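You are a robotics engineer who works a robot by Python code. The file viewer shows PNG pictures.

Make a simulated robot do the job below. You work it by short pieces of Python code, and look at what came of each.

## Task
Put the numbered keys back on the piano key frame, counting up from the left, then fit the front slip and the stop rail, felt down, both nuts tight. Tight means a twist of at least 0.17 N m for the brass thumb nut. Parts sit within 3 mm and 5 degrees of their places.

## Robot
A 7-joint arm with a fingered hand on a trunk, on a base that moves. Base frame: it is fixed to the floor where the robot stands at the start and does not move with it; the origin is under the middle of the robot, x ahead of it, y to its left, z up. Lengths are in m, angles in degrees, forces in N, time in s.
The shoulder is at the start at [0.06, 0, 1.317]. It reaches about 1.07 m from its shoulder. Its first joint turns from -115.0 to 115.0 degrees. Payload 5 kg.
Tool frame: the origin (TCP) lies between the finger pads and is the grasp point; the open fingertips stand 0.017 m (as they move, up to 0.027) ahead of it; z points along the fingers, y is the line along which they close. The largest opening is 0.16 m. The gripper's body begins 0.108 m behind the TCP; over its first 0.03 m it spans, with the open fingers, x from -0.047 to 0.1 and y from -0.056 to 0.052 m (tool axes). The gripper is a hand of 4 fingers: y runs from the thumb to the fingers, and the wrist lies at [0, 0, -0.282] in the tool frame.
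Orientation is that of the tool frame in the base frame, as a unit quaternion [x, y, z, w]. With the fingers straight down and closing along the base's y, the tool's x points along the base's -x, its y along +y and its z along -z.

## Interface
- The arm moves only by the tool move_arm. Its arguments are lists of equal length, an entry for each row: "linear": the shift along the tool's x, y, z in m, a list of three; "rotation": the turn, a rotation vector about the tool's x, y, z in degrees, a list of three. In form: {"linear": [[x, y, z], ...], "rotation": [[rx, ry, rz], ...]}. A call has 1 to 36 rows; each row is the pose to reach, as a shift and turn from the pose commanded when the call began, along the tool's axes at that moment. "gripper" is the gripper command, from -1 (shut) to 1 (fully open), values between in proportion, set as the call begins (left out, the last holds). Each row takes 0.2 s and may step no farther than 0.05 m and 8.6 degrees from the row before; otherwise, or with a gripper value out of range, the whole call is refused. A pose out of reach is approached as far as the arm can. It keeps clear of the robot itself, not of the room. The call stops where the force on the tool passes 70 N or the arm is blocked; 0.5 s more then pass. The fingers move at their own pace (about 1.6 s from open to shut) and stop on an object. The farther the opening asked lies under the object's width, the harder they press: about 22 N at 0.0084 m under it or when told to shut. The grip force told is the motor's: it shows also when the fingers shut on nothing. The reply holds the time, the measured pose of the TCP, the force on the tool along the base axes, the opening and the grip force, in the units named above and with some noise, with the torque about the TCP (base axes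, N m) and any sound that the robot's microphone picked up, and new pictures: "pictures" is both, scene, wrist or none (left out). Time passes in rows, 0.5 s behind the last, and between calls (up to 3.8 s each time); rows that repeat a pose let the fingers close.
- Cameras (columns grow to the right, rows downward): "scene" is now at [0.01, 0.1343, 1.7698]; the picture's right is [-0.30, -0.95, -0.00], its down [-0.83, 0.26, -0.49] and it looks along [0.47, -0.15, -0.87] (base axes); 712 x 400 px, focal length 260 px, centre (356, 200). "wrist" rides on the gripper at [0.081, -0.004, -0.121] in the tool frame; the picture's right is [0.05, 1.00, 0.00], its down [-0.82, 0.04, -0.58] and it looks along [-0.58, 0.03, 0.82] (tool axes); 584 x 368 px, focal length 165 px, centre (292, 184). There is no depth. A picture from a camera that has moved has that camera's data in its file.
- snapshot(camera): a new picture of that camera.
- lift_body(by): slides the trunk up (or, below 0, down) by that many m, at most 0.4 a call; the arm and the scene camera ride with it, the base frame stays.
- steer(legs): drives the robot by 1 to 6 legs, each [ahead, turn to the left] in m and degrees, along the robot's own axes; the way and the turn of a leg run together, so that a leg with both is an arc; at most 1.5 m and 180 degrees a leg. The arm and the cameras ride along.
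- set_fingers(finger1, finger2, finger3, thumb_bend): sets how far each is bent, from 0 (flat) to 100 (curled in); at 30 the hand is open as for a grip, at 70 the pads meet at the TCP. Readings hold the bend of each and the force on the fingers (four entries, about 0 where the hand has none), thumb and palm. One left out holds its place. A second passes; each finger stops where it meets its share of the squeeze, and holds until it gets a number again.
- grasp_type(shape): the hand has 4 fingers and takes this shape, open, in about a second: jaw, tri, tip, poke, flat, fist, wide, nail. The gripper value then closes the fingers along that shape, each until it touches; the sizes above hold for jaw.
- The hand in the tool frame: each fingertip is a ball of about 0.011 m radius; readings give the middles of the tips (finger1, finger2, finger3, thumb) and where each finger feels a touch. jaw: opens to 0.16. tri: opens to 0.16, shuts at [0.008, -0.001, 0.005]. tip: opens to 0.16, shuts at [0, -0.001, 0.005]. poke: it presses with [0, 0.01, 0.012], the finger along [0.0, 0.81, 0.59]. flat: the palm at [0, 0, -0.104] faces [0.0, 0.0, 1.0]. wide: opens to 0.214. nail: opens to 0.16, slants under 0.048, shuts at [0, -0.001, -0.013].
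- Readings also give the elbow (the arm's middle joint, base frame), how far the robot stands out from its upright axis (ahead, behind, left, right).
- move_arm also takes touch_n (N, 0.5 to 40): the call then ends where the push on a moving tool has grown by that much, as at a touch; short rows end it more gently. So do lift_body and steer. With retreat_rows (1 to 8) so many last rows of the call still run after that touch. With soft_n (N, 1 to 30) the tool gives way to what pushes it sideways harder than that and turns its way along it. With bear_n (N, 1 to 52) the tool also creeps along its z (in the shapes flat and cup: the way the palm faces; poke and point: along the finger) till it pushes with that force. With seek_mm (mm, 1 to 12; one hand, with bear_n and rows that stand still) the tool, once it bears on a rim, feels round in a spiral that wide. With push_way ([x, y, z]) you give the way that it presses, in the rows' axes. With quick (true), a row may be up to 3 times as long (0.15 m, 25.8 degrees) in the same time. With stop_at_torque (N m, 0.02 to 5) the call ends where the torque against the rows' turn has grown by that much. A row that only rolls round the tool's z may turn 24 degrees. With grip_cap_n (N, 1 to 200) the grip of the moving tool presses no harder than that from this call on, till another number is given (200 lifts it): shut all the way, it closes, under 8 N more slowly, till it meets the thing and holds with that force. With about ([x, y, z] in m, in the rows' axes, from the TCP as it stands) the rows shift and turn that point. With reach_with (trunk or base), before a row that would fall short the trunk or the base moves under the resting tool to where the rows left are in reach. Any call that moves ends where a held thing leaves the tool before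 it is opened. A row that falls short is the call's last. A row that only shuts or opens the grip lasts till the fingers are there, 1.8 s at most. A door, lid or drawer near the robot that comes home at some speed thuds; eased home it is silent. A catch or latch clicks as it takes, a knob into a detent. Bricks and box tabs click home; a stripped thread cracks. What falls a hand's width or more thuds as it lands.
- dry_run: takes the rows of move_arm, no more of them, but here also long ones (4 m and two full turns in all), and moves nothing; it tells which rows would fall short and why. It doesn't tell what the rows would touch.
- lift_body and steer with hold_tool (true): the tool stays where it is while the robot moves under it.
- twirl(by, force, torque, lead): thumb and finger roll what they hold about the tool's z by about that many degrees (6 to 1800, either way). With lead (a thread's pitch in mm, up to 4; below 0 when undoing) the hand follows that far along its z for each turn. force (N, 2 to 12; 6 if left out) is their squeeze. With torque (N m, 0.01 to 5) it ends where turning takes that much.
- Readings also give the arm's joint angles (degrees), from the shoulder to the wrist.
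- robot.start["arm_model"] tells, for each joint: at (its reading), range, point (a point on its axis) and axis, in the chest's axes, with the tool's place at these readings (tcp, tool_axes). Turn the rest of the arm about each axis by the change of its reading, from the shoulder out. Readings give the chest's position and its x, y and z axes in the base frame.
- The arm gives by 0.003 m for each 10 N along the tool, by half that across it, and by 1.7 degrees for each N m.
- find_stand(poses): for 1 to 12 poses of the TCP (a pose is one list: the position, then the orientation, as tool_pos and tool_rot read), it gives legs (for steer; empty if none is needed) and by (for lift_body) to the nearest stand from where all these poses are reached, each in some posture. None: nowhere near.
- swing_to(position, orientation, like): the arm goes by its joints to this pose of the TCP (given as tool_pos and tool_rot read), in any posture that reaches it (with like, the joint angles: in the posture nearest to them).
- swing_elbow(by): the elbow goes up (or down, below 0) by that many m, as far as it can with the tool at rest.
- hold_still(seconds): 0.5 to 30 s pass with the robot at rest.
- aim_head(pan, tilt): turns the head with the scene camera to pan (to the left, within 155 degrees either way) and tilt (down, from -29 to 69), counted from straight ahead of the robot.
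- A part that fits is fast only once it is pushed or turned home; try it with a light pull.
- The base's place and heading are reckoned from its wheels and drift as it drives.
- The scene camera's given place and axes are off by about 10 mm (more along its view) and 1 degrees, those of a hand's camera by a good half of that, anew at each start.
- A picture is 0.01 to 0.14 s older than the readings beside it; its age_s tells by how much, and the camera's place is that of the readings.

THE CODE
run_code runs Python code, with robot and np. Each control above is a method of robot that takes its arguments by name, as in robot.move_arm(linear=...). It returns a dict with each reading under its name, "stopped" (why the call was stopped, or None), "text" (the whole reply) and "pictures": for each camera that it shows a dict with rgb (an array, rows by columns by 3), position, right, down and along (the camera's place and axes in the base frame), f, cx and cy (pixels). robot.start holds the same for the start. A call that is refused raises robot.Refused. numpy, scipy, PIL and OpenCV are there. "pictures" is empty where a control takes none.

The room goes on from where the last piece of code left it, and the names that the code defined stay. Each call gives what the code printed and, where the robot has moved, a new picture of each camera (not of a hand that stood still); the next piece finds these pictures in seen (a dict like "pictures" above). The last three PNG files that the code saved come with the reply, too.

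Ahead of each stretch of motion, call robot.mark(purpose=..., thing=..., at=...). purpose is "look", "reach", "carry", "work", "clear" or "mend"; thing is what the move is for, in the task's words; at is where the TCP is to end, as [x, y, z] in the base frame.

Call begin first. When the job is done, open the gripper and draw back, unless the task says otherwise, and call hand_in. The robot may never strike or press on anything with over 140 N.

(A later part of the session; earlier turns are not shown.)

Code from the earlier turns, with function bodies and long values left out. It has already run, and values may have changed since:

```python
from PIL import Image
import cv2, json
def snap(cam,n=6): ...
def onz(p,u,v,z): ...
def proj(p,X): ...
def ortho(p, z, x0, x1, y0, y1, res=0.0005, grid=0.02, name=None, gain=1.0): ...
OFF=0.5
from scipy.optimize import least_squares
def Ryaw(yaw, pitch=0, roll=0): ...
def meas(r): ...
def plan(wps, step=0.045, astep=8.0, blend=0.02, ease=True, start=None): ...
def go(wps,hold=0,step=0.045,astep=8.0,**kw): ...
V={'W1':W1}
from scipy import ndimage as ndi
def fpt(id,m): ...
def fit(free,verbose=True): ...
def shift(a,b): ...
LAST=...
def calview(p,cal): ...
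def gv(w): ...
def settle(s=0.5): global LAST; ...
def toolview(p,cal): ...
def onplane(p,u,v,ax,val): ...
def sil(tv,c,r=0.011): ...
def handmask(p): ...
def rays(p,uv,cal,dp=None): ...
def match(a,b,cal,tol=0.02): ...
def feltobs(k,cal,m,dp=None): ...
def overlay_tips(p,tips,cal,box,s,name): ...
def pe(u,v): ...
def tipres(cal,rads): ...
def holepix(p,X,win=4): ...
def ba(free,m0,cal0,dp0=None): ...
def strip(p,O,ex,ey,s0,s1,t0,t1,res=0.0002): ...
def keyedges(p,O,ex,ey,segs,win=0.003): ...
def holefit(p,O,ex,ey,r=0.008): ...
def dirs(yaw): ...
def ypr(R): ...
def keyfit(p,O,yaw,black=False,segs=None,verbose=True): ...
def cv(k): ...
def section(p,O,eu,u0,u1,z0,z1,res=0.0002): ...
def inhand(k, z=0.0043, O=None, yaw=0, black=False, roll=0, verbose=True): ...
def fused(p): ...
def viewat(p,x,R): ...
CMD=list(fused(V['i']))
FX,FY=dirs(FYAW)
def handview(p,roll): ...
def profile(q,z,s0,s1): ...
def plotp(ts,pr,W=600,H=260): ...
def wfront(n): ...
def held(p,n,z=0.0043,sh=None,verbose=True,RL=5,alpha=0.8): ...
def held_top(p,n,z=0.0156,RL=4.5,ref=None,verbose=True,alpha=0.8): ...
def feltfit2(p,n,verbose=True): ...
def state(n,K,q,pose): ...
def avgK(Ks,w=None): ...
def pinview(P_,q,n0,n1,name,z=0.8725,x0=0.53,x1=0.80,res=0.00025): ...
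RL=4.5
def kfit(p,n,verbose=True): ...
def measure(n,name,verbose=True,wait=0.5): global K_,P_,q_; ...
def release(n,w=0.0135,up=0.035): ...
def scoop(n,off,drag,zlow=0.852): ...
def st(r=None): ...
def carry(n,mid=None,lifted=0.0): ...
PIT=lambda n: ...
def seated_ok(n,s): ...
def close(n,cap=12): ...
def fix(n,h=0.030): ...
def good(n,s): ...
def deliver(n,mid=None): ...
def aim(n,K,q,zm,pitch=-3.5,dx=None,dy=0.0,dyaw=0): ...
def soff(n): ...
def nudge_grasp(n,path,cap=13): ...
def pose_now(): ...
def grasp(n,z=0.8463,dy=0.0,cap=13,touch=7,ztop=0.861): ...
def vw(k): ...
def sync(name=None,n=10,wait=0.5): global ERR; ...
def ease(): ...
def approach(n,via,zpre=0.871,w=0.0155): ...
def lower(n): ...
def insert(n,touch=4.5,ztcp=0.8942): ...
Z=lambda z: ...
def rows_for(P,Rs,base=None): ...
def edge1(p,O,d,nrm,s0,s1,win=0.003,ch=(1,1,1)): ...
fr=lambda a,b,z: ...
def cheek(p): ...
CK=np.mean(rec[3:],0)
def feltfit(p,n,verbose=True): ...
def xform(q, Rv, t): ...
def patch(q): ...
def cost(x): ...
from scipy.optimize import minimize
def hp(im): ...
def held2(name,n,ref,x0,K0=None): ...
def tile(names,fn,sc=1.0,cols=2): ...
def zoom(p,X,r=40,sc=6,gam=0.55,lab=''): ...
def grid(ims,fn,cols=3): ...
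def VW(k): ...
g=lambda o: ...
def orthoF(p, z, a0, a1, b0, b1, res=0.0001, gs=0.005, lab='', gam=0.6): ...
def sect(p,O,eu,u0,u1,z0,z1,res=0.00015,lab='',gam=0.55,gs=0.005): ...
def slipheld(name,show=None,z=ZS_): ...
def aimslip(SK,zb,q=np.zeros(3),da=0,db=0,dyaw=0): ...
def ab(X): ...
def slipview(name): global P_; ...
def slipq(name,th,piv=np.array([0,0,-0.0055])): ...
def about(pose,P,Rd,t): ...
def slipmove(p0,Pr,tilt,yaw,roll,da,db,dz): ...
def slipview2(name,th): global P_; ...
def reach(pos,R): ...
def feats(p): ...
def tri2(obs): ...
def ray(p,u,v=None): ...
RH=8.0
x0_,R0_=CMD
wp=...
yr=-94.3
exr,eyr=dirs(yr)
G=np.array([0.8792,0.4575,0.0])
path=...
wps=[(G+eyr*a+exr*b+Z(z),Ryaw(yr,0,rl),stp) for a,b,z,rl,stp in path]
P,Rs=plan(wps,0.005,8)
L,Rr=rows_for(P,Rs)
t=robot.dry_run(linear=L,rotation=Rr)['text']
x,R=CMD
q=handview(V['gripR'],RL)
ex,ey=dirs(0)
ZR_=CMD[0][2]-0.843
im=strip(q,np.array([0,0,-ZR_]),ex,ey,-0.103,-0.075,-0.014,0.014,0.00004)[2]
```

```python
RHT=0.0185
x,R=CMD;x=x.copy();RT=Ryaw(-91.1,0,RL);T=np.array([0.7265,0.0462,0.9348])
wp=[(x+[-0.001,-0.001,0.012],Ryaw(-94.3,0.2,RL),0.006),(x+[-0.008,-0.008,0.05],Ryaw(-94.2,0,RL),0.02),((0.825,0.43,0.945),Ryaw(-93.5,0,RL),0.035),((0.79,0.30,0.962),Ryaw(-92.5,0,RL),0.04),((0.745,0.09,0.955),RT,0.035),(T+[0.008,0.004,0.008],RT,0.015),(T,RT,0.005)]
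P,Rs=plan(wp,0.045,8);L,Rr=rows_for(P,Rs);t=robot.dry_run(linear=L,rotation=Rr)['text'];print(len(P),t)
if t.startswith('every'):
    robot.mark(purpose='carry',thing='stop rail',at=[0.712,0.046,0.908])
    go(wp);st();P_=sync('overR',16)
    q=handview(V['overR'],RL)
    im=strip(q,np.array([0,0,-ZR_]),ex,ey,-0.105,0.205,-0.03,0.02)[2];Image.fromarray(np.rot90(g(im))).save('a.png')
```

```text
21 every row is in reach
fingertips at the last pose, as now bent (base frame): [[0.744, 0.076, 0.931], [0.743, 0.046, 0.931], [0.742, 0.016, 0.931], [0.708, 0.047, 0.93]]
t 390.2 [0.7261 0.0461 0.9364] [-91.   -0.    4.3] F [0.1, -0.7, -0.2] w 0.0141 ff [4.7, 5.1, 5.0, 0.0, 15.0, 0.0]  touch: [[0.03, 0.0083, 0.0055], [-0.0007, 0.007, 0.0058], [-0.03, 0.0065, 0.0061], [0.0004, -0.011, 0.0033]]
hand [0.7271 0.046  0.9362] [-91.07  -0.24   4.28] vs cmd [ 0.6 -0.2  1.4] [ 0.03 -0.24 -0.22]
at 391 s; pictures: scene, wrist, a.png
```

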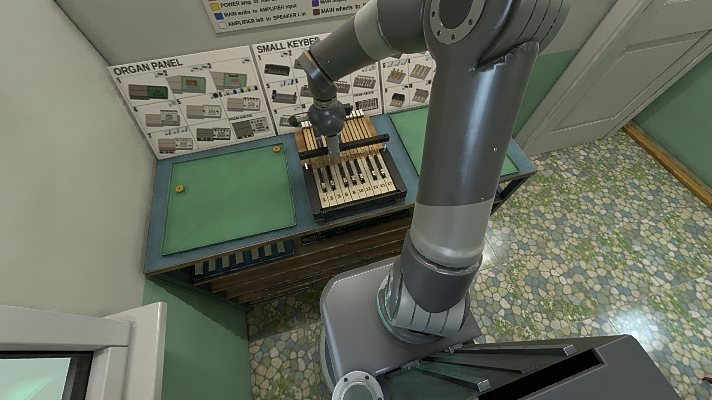

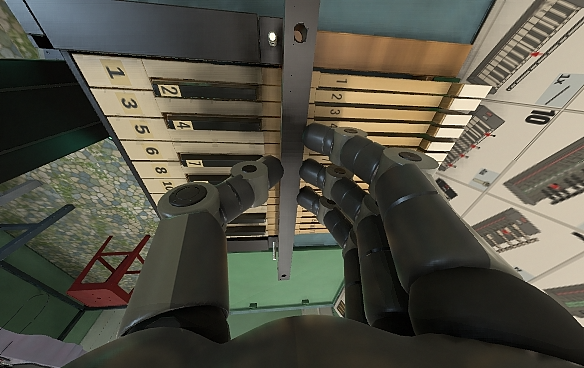

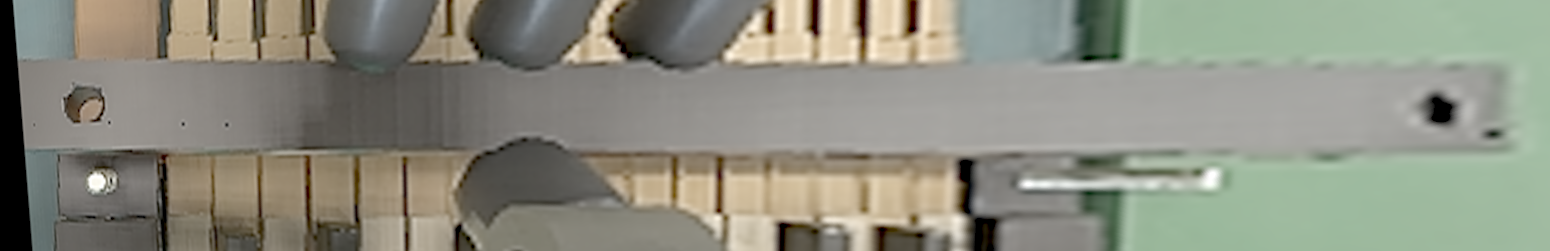

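```python
def patchimg(p,O,ex,ey,r,res=0.00005,gain=1.0,mk=[]):
    ss,ts,im,ok=strip(p,np.array(O,float),ex,ey,-r,r,-r,r,res)
    o=g(im*gain).copy();c=len(ss)//2
    for k in range(-int(r*1000),int(r*1000)+1,1):
        for j in range(-int(r*1000),int(r*1000)+1,1):
            if k%2==0 and j%2==0: cv2.circle(o,(int(c+k*0.001/res),int(c+j*0.001/res)),3 if k==0 and j==0 else 1,(255,0,255),-1)
    for (s_,t_,rr) in mk: cv2.circle(o,(int(round(c+t_/res)),int(round(c+s_/res))),int(rr/res),(0,255,255),1)
    return o
def circfit(p,O,ex,ey,r0,dr=0.0012,it=3):
    O=np.array(O,float)
    for _ in range(it):
        an=np.radians(np.arange(0,360,10));rs=np.arange(r0-dr-0.0006,r0+dr+0.0006,0.00005)
        X=O+rs[None,:,None]*(np.cos(an)[:,None,None]*ex+np.sin(an)[:,None,None]*ey)
        uv=proj(p,X).astype(np.float32);im=np.log(np.clip(cv2.remap(p['f32'],uv[...,0]-OFF,uv[...,1]-OFF,cv2.INTER_CUBIC),0,None)+12)
        gd=np.linalg.norm(ndi.gaussian_filter1d(im,4,axis=1,order=1),axis=2)*(abs(rs-r0)<dr)
        w=np.clip(gd-0.5*gd.max(1,keepdims=True),0,None);rr=(w@rs)/w.sum(1)
        f=least_squares(lambda x:(x[0]*np.cos(an)+x[1]*np.sin(an)+x[2]-rr)/0.0002,[0,0,r0],loss='soft_l1',x_scale=0.001).x
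        O=O+ex*f[0]+ey*f[1]
    return O,f[2]
def blob(p,O,ex,ey,rs,rt,sign,res=0.0001):
    O=np.array(O,float)
    for _ in range(3):
        ss,ts,im,ok=strip(p,O,ex,ey,-rs,rs,-rt,rt,res);L=im.mean(2)*sign;lo=np.median(L);w=np.clip(L-lo-0.4*(L.max()-lo),0,None)
        O=O+ex*(w.sum(1)@ss)/w.sum()+ey*(w.sum(0)@ts)/w.sum()
    return O
def railheld(name,show=None):
    q=handview(V[name],RL);ex,ey=dirs(0)
    Hn,r=circfit(q,[-0.088,-0.0012,-ZR_],ex,ey,0.0037)
    Hf=blob(q,[0.183,-0.0015,-ZR_],ex,ey,0.012,0.0065,-1)
    # far edges
    e=[edge1(q,[0.172,Hf[1]+sg*0.009,-ZR_],ex,ey,-0.018,0.018,win=0.0025,ch=(-1,2,-1))+Hf[1]+sg*0.009 for sg in(1,-1)]
    print('near',np.round(Hn*1000,2),round(r*2000,2),'far',np.round(Hf*1000,2),'far edges',np.round(np.array(e)*1000,2),round(np.mean(e)*1000,2))
    if show: grid([patchimg(q,Hn,ex,ey,0.012,mk=[(0,0,0.00375)],gain=1.3),patchimg(q,Hf,ex,ey,0.012,mk=[(0,0,0.00375)])],show,2)
    return Hn,Hf,np.mean(e)
Hn,Hf,em=railheld('overR','a.png')
SLs=blob(P_,[0.713,0.1345,0.907],FX,FY,0.006,0.006,1);print('L stud',SLs,ab(SLs))
grid([patchimg(P_,SLs,-FY,FX,0.012,mk=[(0,0,0.003)]),patchimg(P_,[0.708,-0.1353,0.907],-FY,FX,0.012,mk=[(0,0,0.003)]),patchimg(P_,[0.713,0.1345,0.8775],-FY,FX,0.012,mk=[(0,0,0.003)]),patchimg(P_,[0.708,-0.1353,0.8775],-FY,FX,0.012,mk=[(0,0,0.003)])],'b.png',2)
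for z in[0.885,0.895,0.903]:
    ss,ts,im,ok=strip(P_,np.array([0.708,-0.1353,z]),-FY,FX,-0.006,0.006,-0.006,0.006,0.0001);pr=im.mean(2).mean(0);w=np.clip(pr-pr.min()-0.4*(pr.max()-pr.min()),0,None);print(z,(w@ts)/w.sum())
for k in['out17','out16','near17','out15']:
    p=vw(k);X=blob(p,[0.708,-0.1353,0.907],FX,FY,0.006,0.006,1);c_=cheek(p)-CK;print(k,ab(X)*1000-[c_[0]*1000,c_[1]*1000,0])
print('cam',ab(P_['position']))
```

```text
near [-88.21  -0.86  -3.82] 7.78 far [183.68  -2.33  -3.82] far edges [  7.29 -11.37] -2.04
L stud [0.7122 0.1346 0.907 ] [-0.015   0.1351  0.907 ]
0.885 -0.00188269532591394
0.895 -0.001425710500141947
0.903 -0.0006251243967667741
out17 [ -14.0535 -134.5225  907.    ]
out16 [ -14.1731 -134.3484  907.    ]
near17 [ -14.1811 -134.4126  907.    ]
out15 [ -14.1803 -134.5027  907.    ]
cam [-0.0131  0.1195  1.0539]
at 391 s; pictures: a.png, b.png
```

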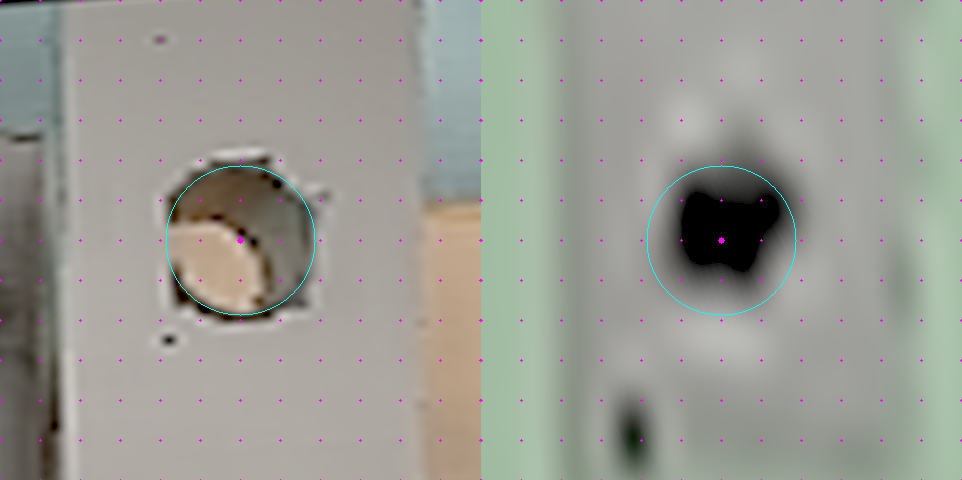

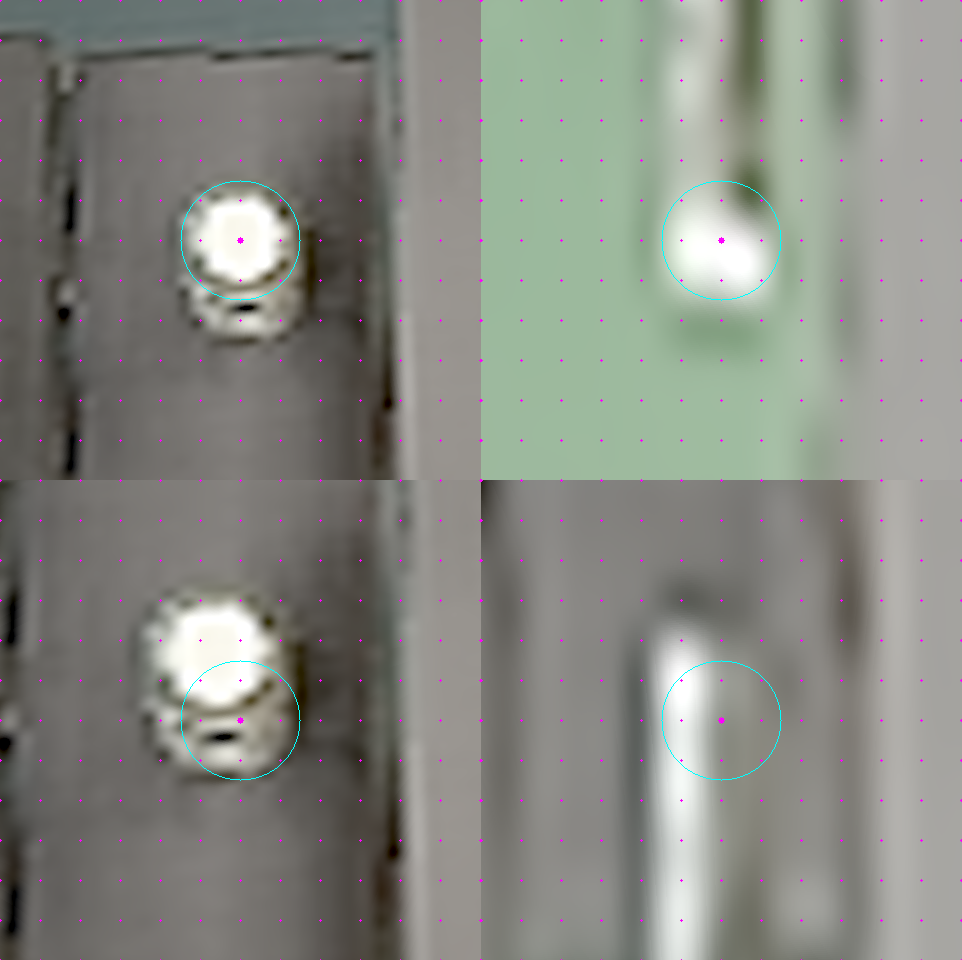

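```python
STL=SLs.copy();STR=np.array([0.7079,-0.1353,0.907]);Rv=Ryaw(0,0,RL)
def holesTool(Hn,Hf,em):
    k=(0.1818+0.072)/(Hf[0]+0.072);zf=0.119-(0.119+ZR_)*k;tf=-0.0135+((Hf[1]+em)/2+0.0135)*k
    return Rv.inv().apply(Hn-[0,0,RHT]),Rv.inv().apply([Hn[0]+0.27,tf,zf-RHT])
def railstate(HT,pose,dL=np.zeros(3),dR=np.zeros(3)):
    x,R=pose;a=x+R.apply(HT[0])-STL-dL;b=x+R.apply(HT[1])-STR-dR
    f=lambda v:np.round([v@FX*1000,v@FY*1000,v[2]*1000],2);print('L hole-stud',f(a),'R hole-stud',f(b));return a,b
def aimrail(HT,h,dL=np.zeros(3),dR=np.zeros(3),tilt=0.002,da=0,db=0):
    A=STL+dL+[0,0,h]+FX*da+FY*db;B=STR+dR+[0,0,h+tilt]+FX*da+FY*db
    d=Rv.apply(HT[1]-HT[0]);D=B-A
    yaw=np.degrees(np.arctan2(D[1],D[0])-np.arctan2(d[1],d[0]));pitch=-np.degrees(np.arctan2(D[2],0.27)-np.arctan2(d[2],0.27))
    R=Ryaw(yaw,pitch,RL);return A-R.apply(HT[0]),R
HT=holesTool(Hn,Hf,em);railstate(HT,CMD)
def regs(pa,pb,O,ra,rb,z):
    def pt(p,d): return np.log(np.clip(strip(p,np.array([O[0],O[1],z])+FX*d[0]/1000+FY*d[1]/1000,FX,FY,-ra,ra,-rb,rb,0.0003)[2],0,None)+12)
    hpf=lambda L:ndi.gaussian_filter(L,(1.5,1.5,0))-ndi.gaussian_filter(L,(10,10,0))
    A=hpf(pt(pa,(0,0)));r=minimize(lambda d:((hpf(pt(pb,d))-A)**2).mean(),[0,0],method='Nelder-Mead',options=dict(initial_simplex=[[0,0],[0.7,0],[0,0.7]],xatol=0.01,fatol=1e-9))
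    return r.x,r.fun/(A**2).mean()
def railmeasure(name):
    global P_,HT,dL,dR
    P_=sync(name,16);HT=holesTool(*railheld(name,'a.png'));pa=vw('overR')
    l1=regs(pa,P_,fr(-0.040,0.128,0),0.010,0.012,0.878);l2=regs(pa,P_,fr(-0.09,0.09,0),0.04,0.02,0.8745)
    r1=regs(pa,P_,fr(-0.034,-0.135,0),0.009,0.02,0.882);r2=regs(pa,P_,fr(-0.040,-0.095,0),0.012,0.02,0.880)
    print('landmarks L',l1,l2,'R',r1,r2)
    return l1,l2,r1,r2
w1=aimrail(HT,0.0042,da=0.003);w2=aimrail(HT,0.0036);print(w2[0],ypr(w2[1]))
ease();go([(*w1,0.004),(*w2,0.002)]);st()
lm=railmeasure('nearR');railstate(HT,CMD)
ims=[orthoF(p,0.882,-0.07,0.0,-0.16,-0.06,res=0.0002,gs=0.01) for p in(vw('overR'),P_)]+[orthoF(p,0.882,-0.07,0.0,0.055,0.155,res=0.0002,gs=0.01) for p in(vw('overR'),P_)];grid(ims,'b.png',2)
```

```text
L hole-stud [15.69 -0.23  6.53] R hole-stud [13.5  -0.28  8.56]
[0.7121 0.0465 0.9333] [-90.6085  -0.2324   4.5   ]
t 392.2 [0.7118 0.0471 0.9325] [-90.7  -0.2   4.3] F [0.3, 0.2, -1.8] w 0.0142 ff [4.9, 5.0, 5.5, 0.1, 15.4, 0.1]  touch: [[0.0298, 0.0078, 0.0046], [-0.0001, 0.0072, 0.0061], [-0.031, 0.0073, 0.0056], [0.0, -0.0101, 0.0041]]
hand [0.7128 0.0475 0.9326] [-90.62  -0.23   4.3 ] vs cmd [ 0.7  1.  -0.7] [-0.01 -0.   -0.2 ]
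near [-88.22  -0.61  -3.82] 7.66 far [184.72  -2.2   -3.82] far edges [  6.83 -11.53] -2.35
landmarks L (array([-0.766,  0.452]), np.float64(0.21974680897746032)) (array([1.4903, 0.6116]), np.float64(0.269616662156959)) R (array([0.0943, 0.6512]), np.float64(0.512621100795883)) (array([-0.2953,  1.5751]), np.float64(0.553436461512309))
L hole-stud [0.88 1.02 2.92] R hole-stud [0.47 0.95 5.43]
at 393 s; pictures: scene, wrist, a.png, b.png
```

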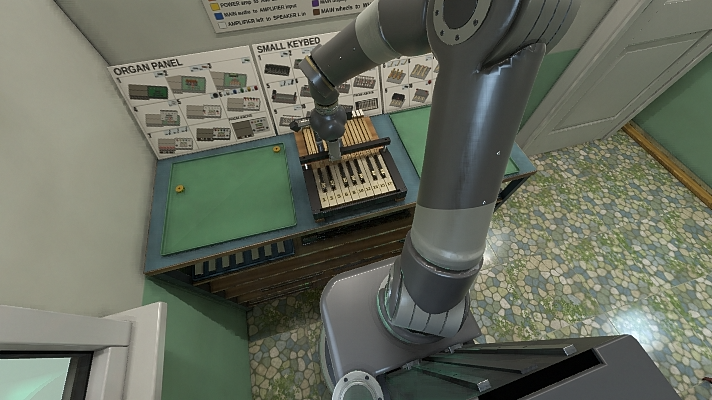

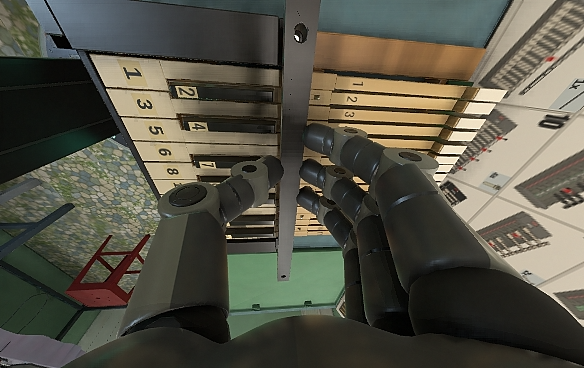

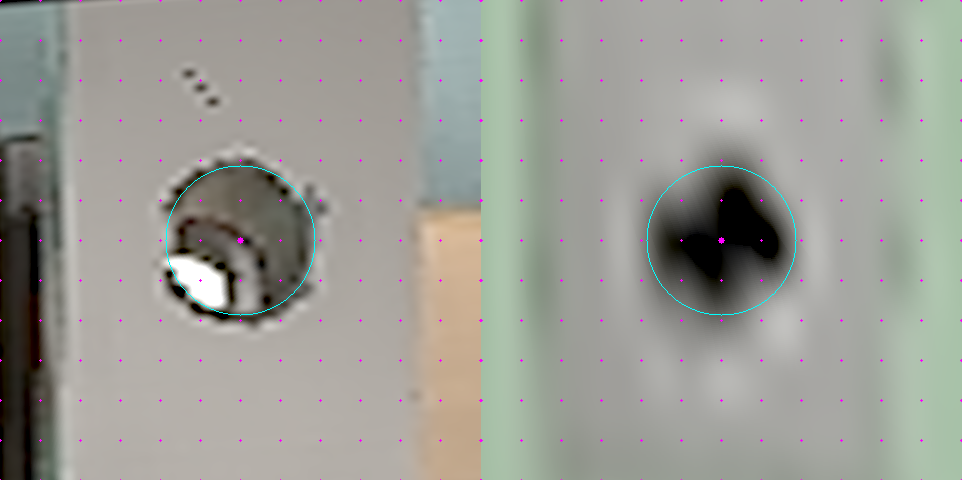

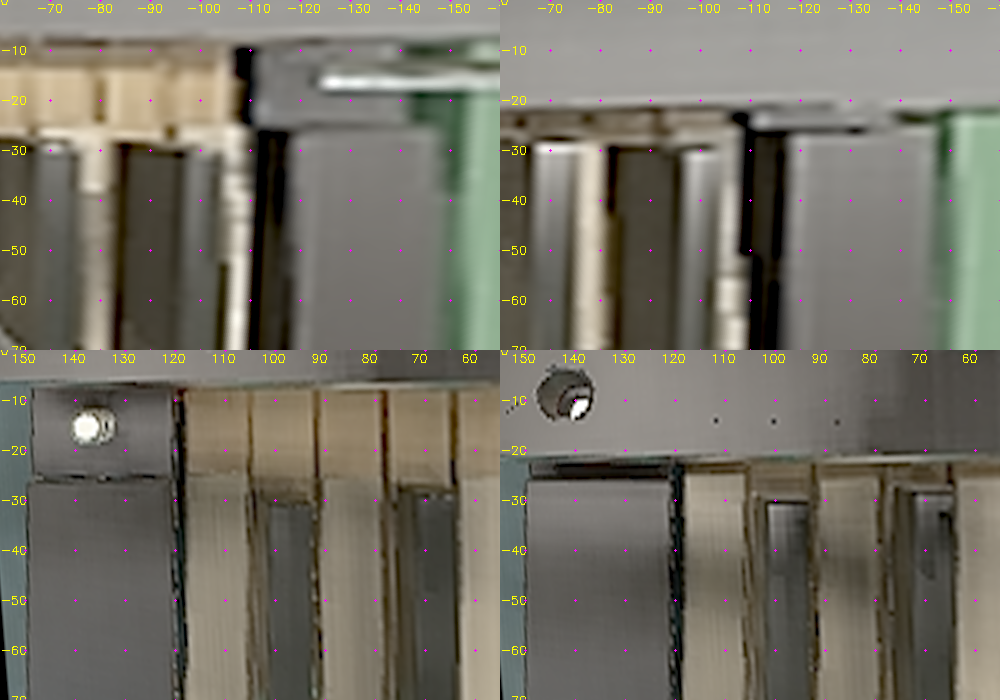

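```python
x,R=CMD;x=x.copy();T=x+FX*-0.0006+FY*-0.0004;RT=Ryaw(ypr(R)[0],-0.1,RL)
go([(T+[0,0,-0.001],RT),(T+[0,0,-0.012],RT)],step=0.002,touch_n=4.5);st()
P_=sync('inR',14);HT=holesTool(*railheld('inR','a.png'));railstate(HT,CMD);print([l for l in LAST['text'].split('\n') if l.startswith(('mean','wrist_t'))])
```

```text
t 394.5 [0.7127 0.0467 0.9206] [-90.6  -0.3   4.7] F [1.2, 0.9, -0.6] w 0.0143 ff [5.1, 5.1, 5.5, 0.0, 15.4, 0.0]  touch: [[0.0302, 0.0086, 0.0047], [0.0, 0.0068, 0.0054], [-0.0301, 0.0071, 0.0055], [0.0001, -0.0116, 0.0042]]
hand [0.7124 0.0465 0.9208] [-90.58  -0.29   4.74] vs cmd [ 0.2 -0.6  0.2] [ 0.04 -0.19  0.24]
near [-88.07  -0.03  -3.82] 7.28 far [183.53  -2.41  -3.82] far edges [  6.78 -11.65] -2.43
L hole-stud [ 1.23 -0.12 -8.99] R hole-stud [ 0.31 -0.19 -6.78]
['mean force: [0.32, 1.88, -0.06]', 'wrist_torque: [0.04, -0.01, 0.02]']
at 395 s; pictures: scene, wrist, a.png
```

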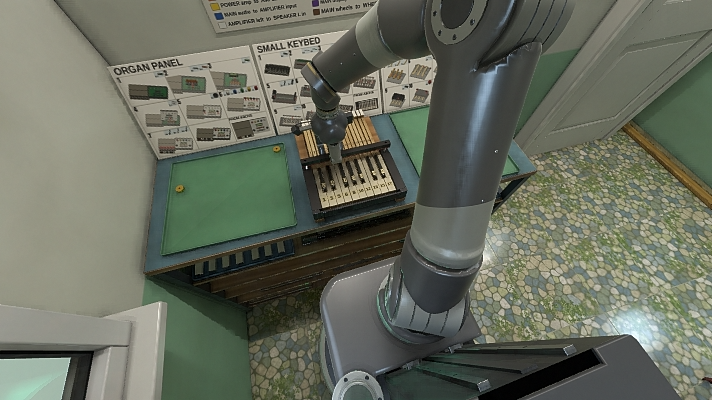

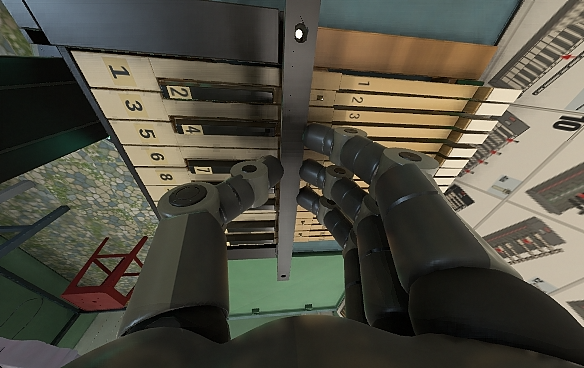

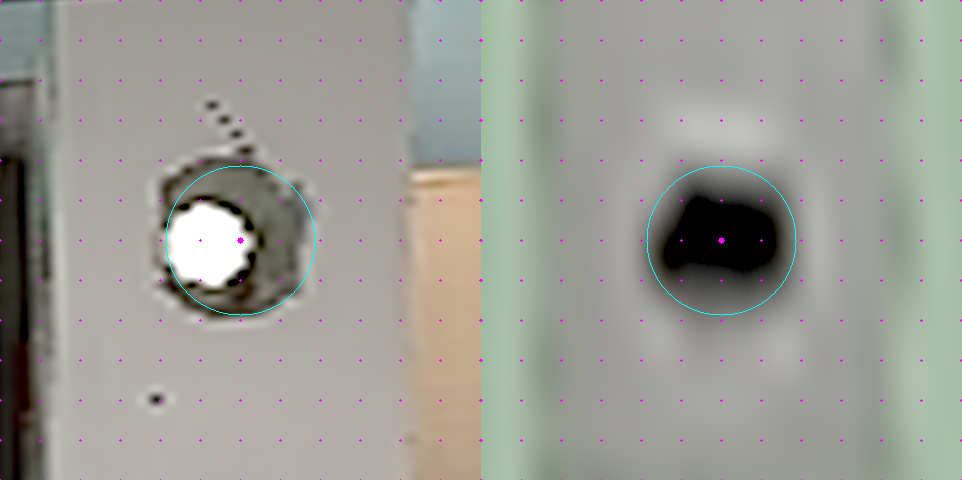

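```python
x,R=CMD;x=x.copy();T=x+FX*-0.0001+FY*0.0010;RT=Ryaw(ypr(R)[0],0.15,RL)
go([(T+[0,0,-0.002],RT,0.002),((T[0],T[1],0.904),RT,0.004),((T[0],T[1],0.9000),RT,0.002)],touch_n=4.5);st()
P_=sync('inR2',14);print([l for l in LAST['text'].split('\n') if l.startswith(('mean','wrist_t'))])
S=snap('scene',16);Image.fromarray(g(cv2.resize(S['f32'][125:195,290:410],None,fx=11,fy=11,interpolation=cv2.INTER_CUBIC))).save('c.png')
q=handview(V['inR2'],RL)
im=strip(q,np.array([0,0,-ZR_]),ex,ey,-0.105,0.205,-0.03,0.02)[2];Image.fromarray(np.rot90(g(im))).save('a.png')
```

```text
t 396.9 [0.7114 0.0467 0.901 ] [-90.5   0.5   4.4] F [1.5, 0.2, -1.5] w 0.0143 ff [5.8, 5.3, 5.6, 0.0, 15.7, 0.0]  touch: [[0.029, 0.008, 0.0046], [-0.0004, 0.0075, 0.006], [-0.0308, 0.0062, 0.0051], [0.0003, -0.0116, 0.0038]]
hand [0.7115 0.0469 0.9003] [-90.68   0.43   4.35] vs cmd [-0.9 -0.6  0.3] [-0.11  0.28 -0.15]
['mean force: [0.71, -0.06, -0.77]', 'wrist_torque: [0.0, -0.01, 0.0]']
at 397 s; pictures: scene, wrist, c.png, a.png
```

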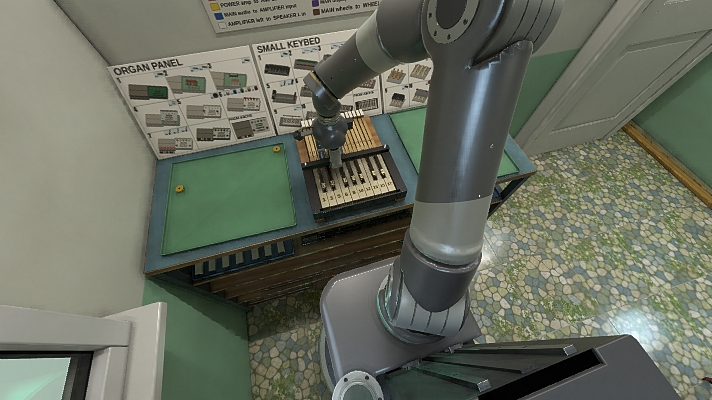

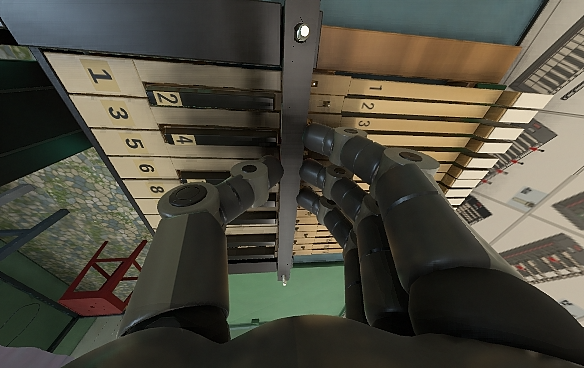

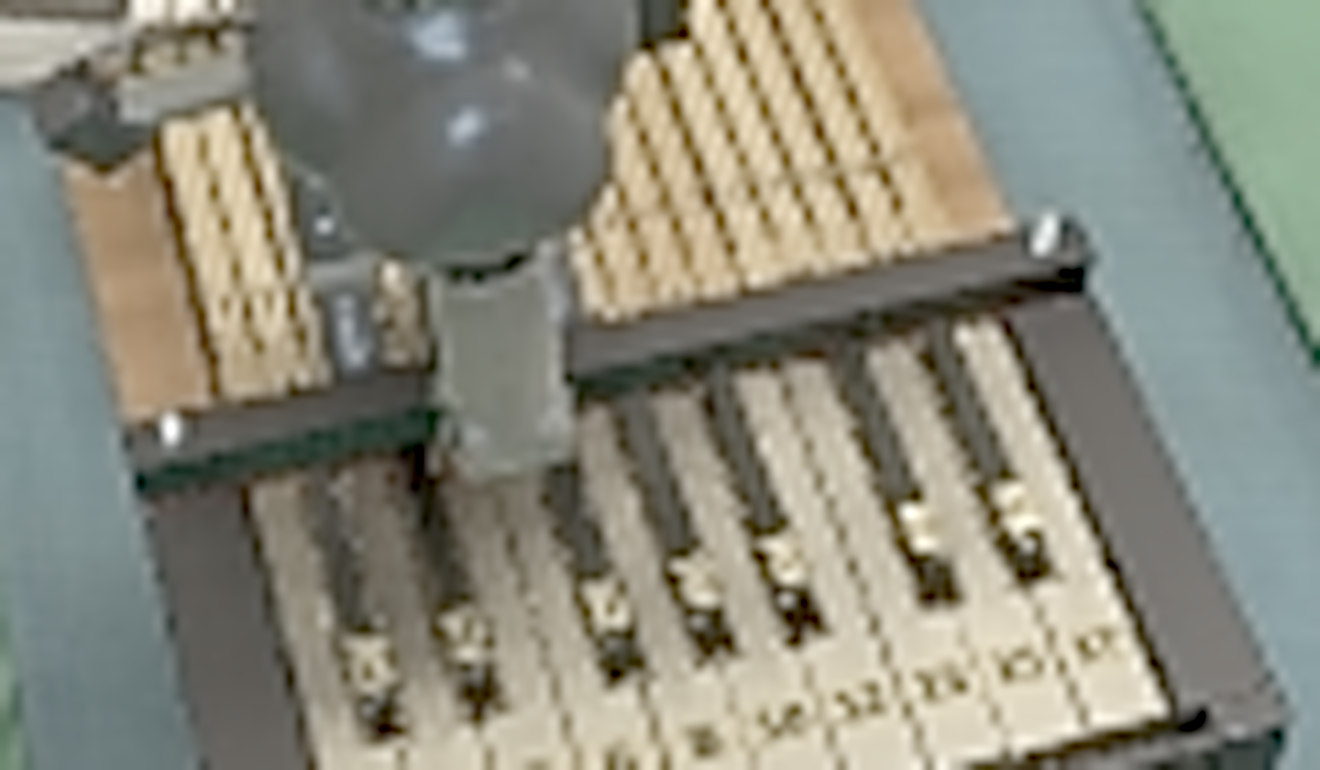

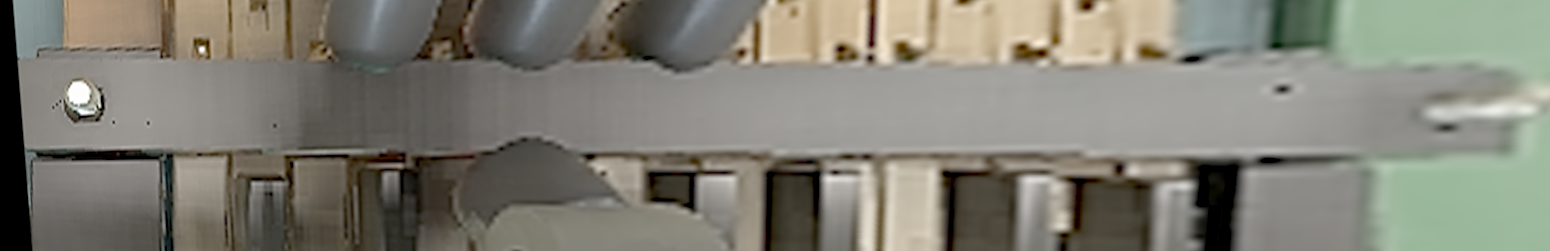

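```python
x,R=CMD
robot.mark(purpose='clear',thing='stop rail',at=[float(x[0]),float(x[1]),float(x[2])])
go([(x,R)],gripper=gv(0.023));st()
P_=sync('relR',14,wait=0)
ims=[np.vstack([orthoF(vw(k),0.896,-0.03,0.0,-0.165,0.155,res=0.00022,gs=0.01,lab=k)]) for k in('inR2','relR')];grid(ims,'a.png',1)
N2=np.array([0.786,0.556,0.836]);N1=np.array([0.862,0.225,0.836])
ims=[zoom(VW(k),N2,r=32,sc=7,gam=0.8,lab=k) for k in['preR','scR']]+[zoom(VW('pre16'),N2,r=16,sc=14,gam=0.8,lab='pre16')]+[zoom(VW(k),N1,r=16,sc=14,gam=0.8,lab=k) for k in['grip12','out17','out10']];grid(ims,'b.png',3)
```

```text
t 398.5 [0.7114 0.047  0.9011] [-90.6   0.4   4.3] F [0.3, 0.8, 0.2] w 0.0225 ff [0.0, 0.0, 0.0, 0.0, 0.0, 0.0]  mean force: [0.56, 0.03, -0.09]
hand [0.7116 0.0473 0.9008] [-90.64   0.43   4.36] vs cmd [0.1 0.3 0.4] [0.04 0.01 0.01]
at 399 s; pictures: scene, wrist, a.png, b.png
```

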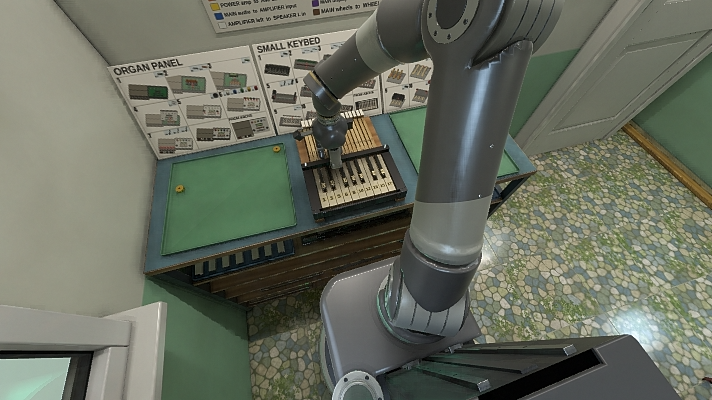

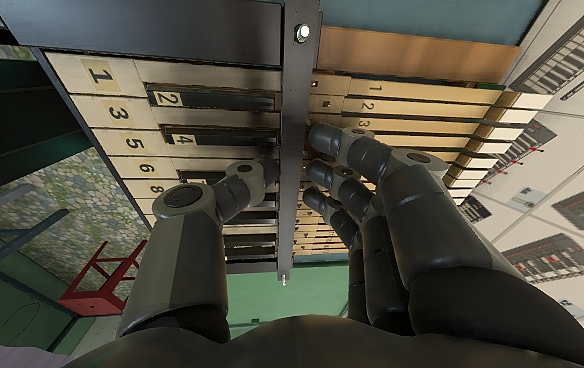

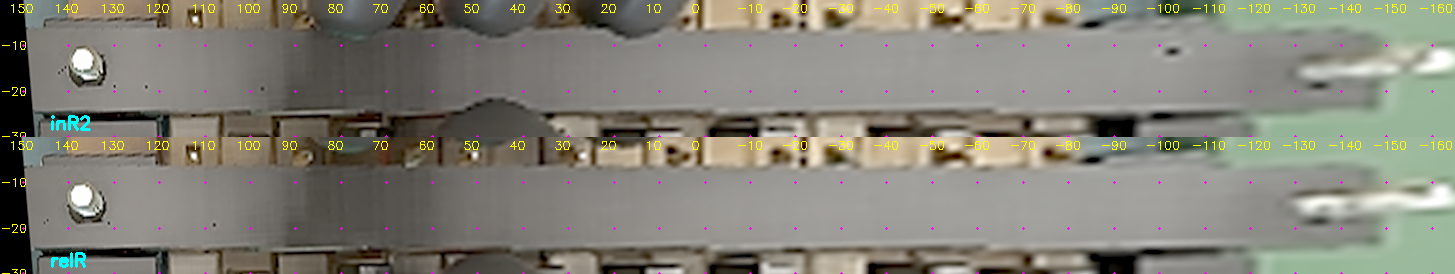

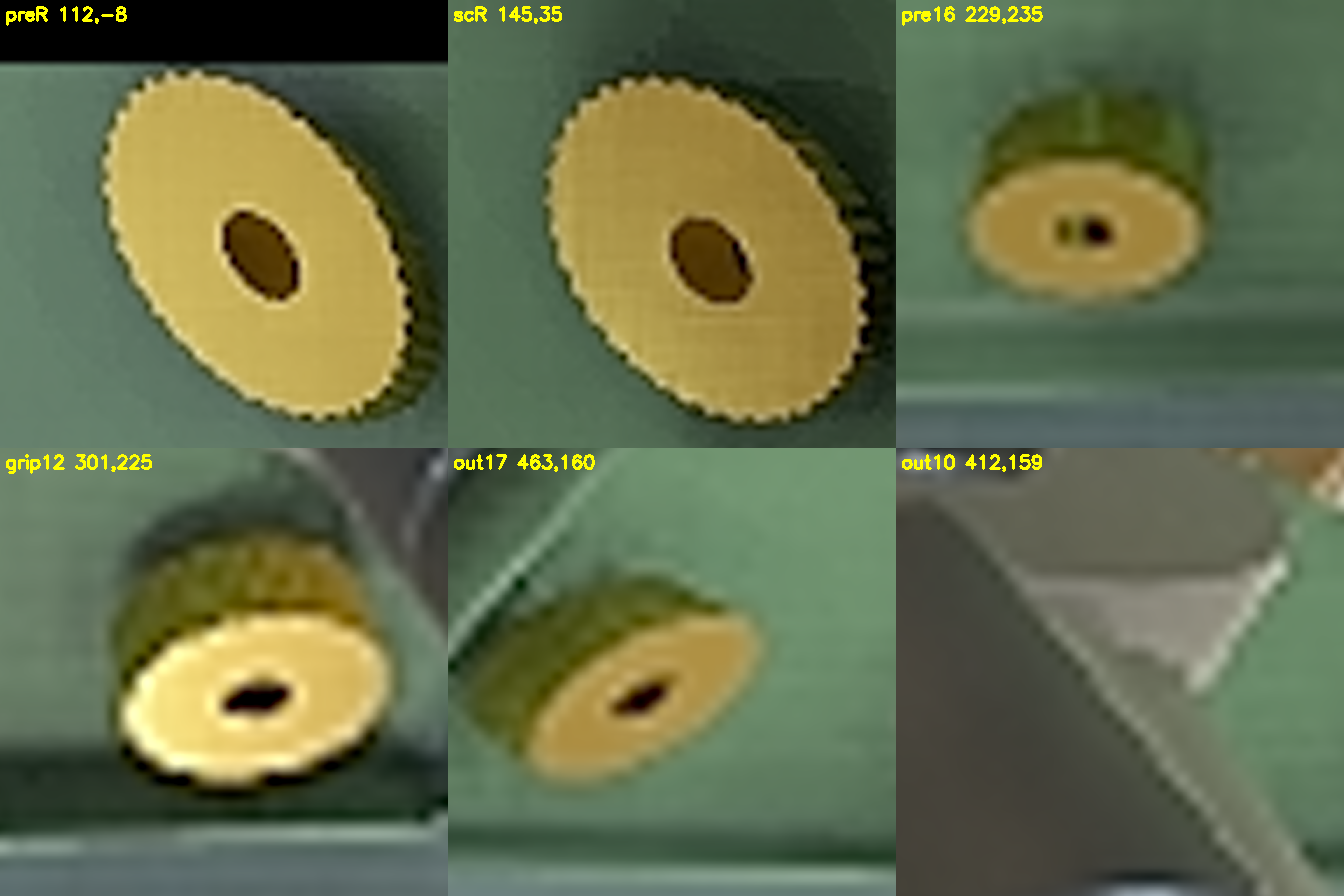

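```python
def nuthole(p,X,r=0.006):
    return proj(p,blob(p,X,np.array([1.,0,0]),np.array([0,1.,0]),r,r,-1))
for nm,X,ks in[('N2',[0.787,0.556,0.834],['preR','scR','gripR','pre16','grip16']),('N1',[0.863,0.224,0.834],['grip12','pre12','out17','out16','scR','preR'])]:
    obs=[(VW(k),nuthole(VW(k),X)) for k in ks];Xn,e=tri2(obs);print(nm,Xn,e,[np.round(onz(p,uv[0],uv[1],0.834),4) for p,uv in obs])
ims=[ortho(VW('scR'),0.834,0.74,0.84,0.51,0.61,0.00018,0.01,None,1.3),ortho(VW('pre16'),0.834,0.74,0.84,0.51,0.61,0.00018,0.01,None,1.3),ortho(VW('grip12'),0.834,0.81,0.91,0.18,0.28,0.00018,0.01,None,1.3),ortho(VW('out17'),0.834,0.81,0.91,0.18,0.28,0.00018,0.01,None,1.3)]
h_=min(i.shape[0] for i in ims);w_=min(i.shape[1] for i in ims);grid([i[:h_,:w_] for i in ims],'a.png',2)
```

```text
N2 [0.7889 0.5534 0.838 ] 0.7918058403454399 [array([0.7873, 0.554 , 0.834 ]), array([0.7873, 0.5532, 0.834 ]), array([0.7875, 0.5531, 0.834 ]), array([0.7897, 0.5603, 0.834 ]), array([0.7902, 0.5608, 0.834 ])]
N1 [0.865  0.2236 0.8352] 2.61866450303689 [array([0.8666, 0.2176, 0.834 ]), array([0.8658, 0.218 , 0.834 ]), array([0.8674, 0.2274, 0.834 ]), array([0.8675, 0.2264, 0.834 ]), array([0.865, 0.226, 0.834]), array([0.8631, 0.2302, 0.834 ])]
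at 399 s; pictures: a.png
```

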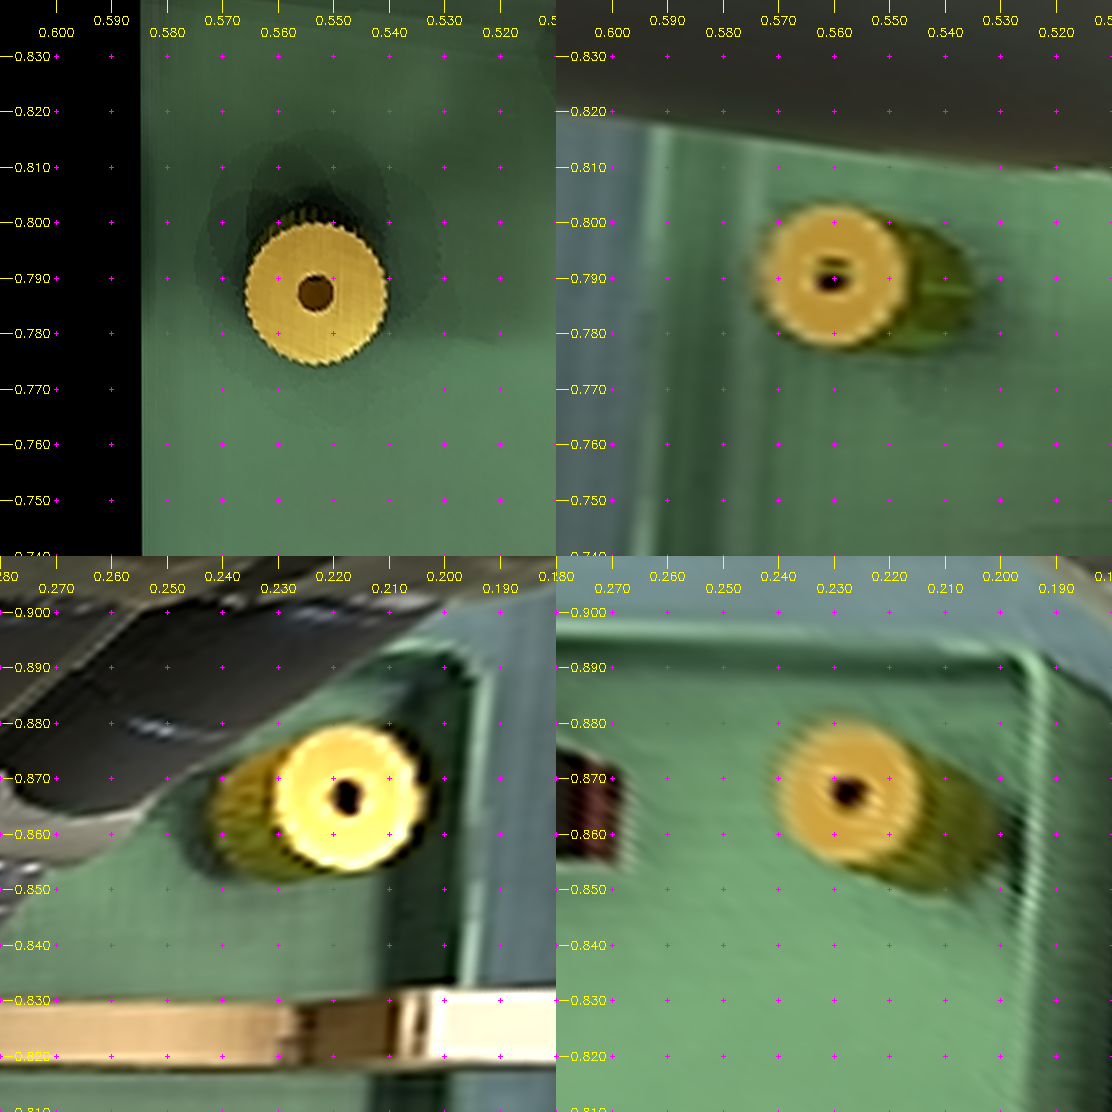

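```python
N1=np.array([0.865,0.2235,0.836]);N2=np.array([0.7885,0.5534,0.837])
x,R=CMD;x=x.copy();Rn=Ryaw(45,0,0)
wp=[(x+[0,0,0.012],R,0.008),(x+[0,0,0.04],Ryaw(-88,0,4),0.02),((0.76,0.13,0.965),Ryaw(-30,0,2)),((0.845,0.232,0.93),Rn)]
P,Rs=plan(wp+[((N1[0],N1[1],0.83),Rn)],0.045,8.4);L,Rr=rows_for(P,Rs);t=robot.dry_run(linear=L,rotation=Rr)['text'];print(len(P),t)
if t.startswith('every'):
    robot.mark(purpose='reach',thing='brass thumb nut',at=[0.865,0.2235,0.835])
    go(wp,astep=8.4);st()
    r=robot.grasp_type(shape='nail');print(r['text'])
    go([((0.858,0.228,0.905),Rn,0.008),((N1[0]-0.001,N1[1]+0.001,0.875),Rn,0.008)],gripper=gv(0.035));st()
    P_=sync('preN1',12);print(LAST['text'])
```

```text
22 every row is in reach
fingertips at the last pose, as now bent (base frame): [[0.829, 0.218, 0.824], [0.85, 0.24, 0.824], [0.871, 0.261, 0.825], [0.882, 0.207, 0.827]]
t 402.8 [0.8425 0.231  0.9312] [45.2 -0.   0.1] F [0.5, -0.4, 0.9] w 0.023 ff [0.1, 0.0, 0.0, 0.0, 0.0, 0.1]  
time_s: 403.7
tool_pos: [0.8423, 0.2309, 0.9309]
tool_rot: [-0.382, 0.924, 0.001, 0.0]
contact_force: [0.5, -0.5, -0.6]
wrist_torque: [-0.01, -0.02, -0.03]
grip_width: 0.1598
gripper_force: 0.0
shape: nail
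bend: [5.0, 31.0, 5.0, 31.0]
finger forces: [0.0, 0.0, 0.1, 0.0, 0.1, 0.0]
fingertips: [[0.0298, 0.1212, -0.0121], [0.0005, 0.0888, 0.0074], [-0.0297, 0.1208, -0.012], [-0.0004, -0.0883, 0.0058]]
joint angles: [8.0, 54.8, 52.0, 72.3, -67.3, 85.9, -116.1]
elbow: [0.5497, -0.019, 1.3056]
trunk travel left (down, up): [-0.71, 0.28]
robot x, y, heading: [0.1583, 0.0002, -0.2]
stands out: [0.768, 0.302, 0.357, 0.345]
chest position: [0.1573, -0.0, 1.1012]
chest axes: [[1.0, -0.0009, -0.0001], [0.0009, 1.0, -0.0001], [0.0001, 0.0001, 1.0]]
head pan, tilt: [-17.5, 60.6]
t 405.8 [0.8623 0.2257 0.8761] [44.9 -0.   0.1] F [0.2, -0.4, -0.5] w 0.0488 ff [0.0, 0.0, 0.1, 0.0, 0.0, 0.0]  
hand [0.8634 0.2262 0.8758] [44.91 -0.01  0.15] vs cmd [-0.6  1.7  0.8] [-0.09 -0.01  0.15]
time_s: 406.3
tool_pos: [0.8633, 0.2264, 0.8764]
tool_rot: [-0.382, 0.924, 0.001, 0.0]
contact_force: [0.4, -0.9, 0.9]
mean force: [0.1, 0.14, 0.08]
wrist_torque: [-0.01, -0.03, 0.01]
grip_width: 0.0418
gripper_force: 0.1
shape: nail
bend: [1.0, 66.0, 3.0, 50.0]
finger forces: [0.0, 0.1, 0.0, 0.0, 0.0, 0.0]
fingertips: [[0.0302, 0.1242, -0.015], [-0.0002, 0.0263, -0.0107], [-0.0303, 0.1229, -0.014], [0.0005, -0.036, -0.0108]]
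joint angles: [7.0, 60.8, 50.5, 69.3, -69.4, 82.5, -115.4]
elbow: [0.5687, -0.0126, 1.2687]
trunk travel left (down, up): [-0.71, 0.28]
robot x, y, heading: [0.1583, 0.0002, -0.2]
stands out: [0.783, 0.302, 0.353, 0.345]
chest position: [0.1573, 0.0001, 1.1014]
chest axes: [[1.0, -0.001, -0.0002], [0.001, 1.0, -0.0002], [0.0002, 0.0002, 1.0]]
head pan, tilt: [-17.5, 60.6]
at 406 s; pictures: scene, wrist
```

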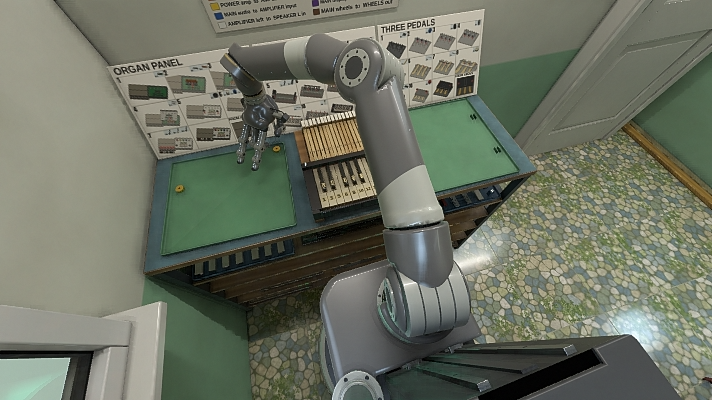

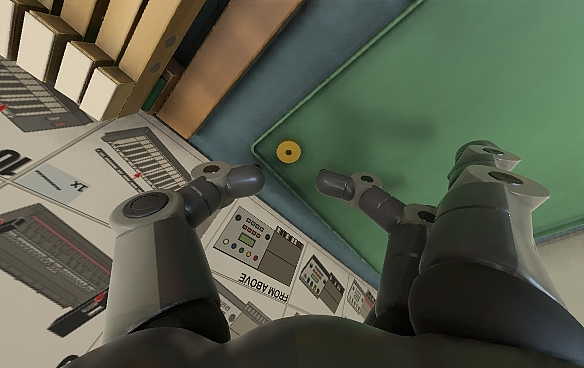

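```python
P_=sync('preN1',12,wait=0.5);print([l for l in LAST['text'].split('\n') if l.startswith(('grip_w','fingert','bend'))])
im=cv2.resize(g(V['preN1']['f32'][120:230,180:400]),None,fx=6,fy=6,interpolation=cv2.INTER_CUBIC);Image.fromarray(im).save('a.png')
ortho(P_,0.836,0.81,0.91,0.18,0.28,0.00014,0.01,'b.png',1.3)
X=blob(P_,N1,np.array([1.,0,0]),np.array([0,1.,0]),0.006,0.006,-1);print(X,circfit(P_,X,np.array([1.,0,0]),np.array([0,1.,0]),0.0125))
obs=[(VW(k),nuthole(VW(k),N1)) for k in['grip12','pre12','out17','preN1']];print(tri2(obs))
```

```text
hand [0.8633 0.2262 0.8759] [44.91 -0.02  0.15] vs cmd [-0.  -0.   0.1] [ 0. -0. -0.]
['grip_width: 0.036', 'bend: [1.0, 66.0, 1.0, 51.0]', 'fingertips: [[0.0302, 0.1242, -0.015], [0.0002, 0.0283, -0.0107], [-0.0299, 0.1251, -0.0141], [0.0004, -0.0296, -0.0149]]']
[0.8657 0.2233 0.836 ] (array([0.8656, 0.2232, 0.836 ]), np.float64(0.012684497221829807))
(array([0.865 , 0.2224, 0.8373]), np.float64(0.45534293915448043))
at 407 s; pictures: scene, wrist, a.png, b.png
```

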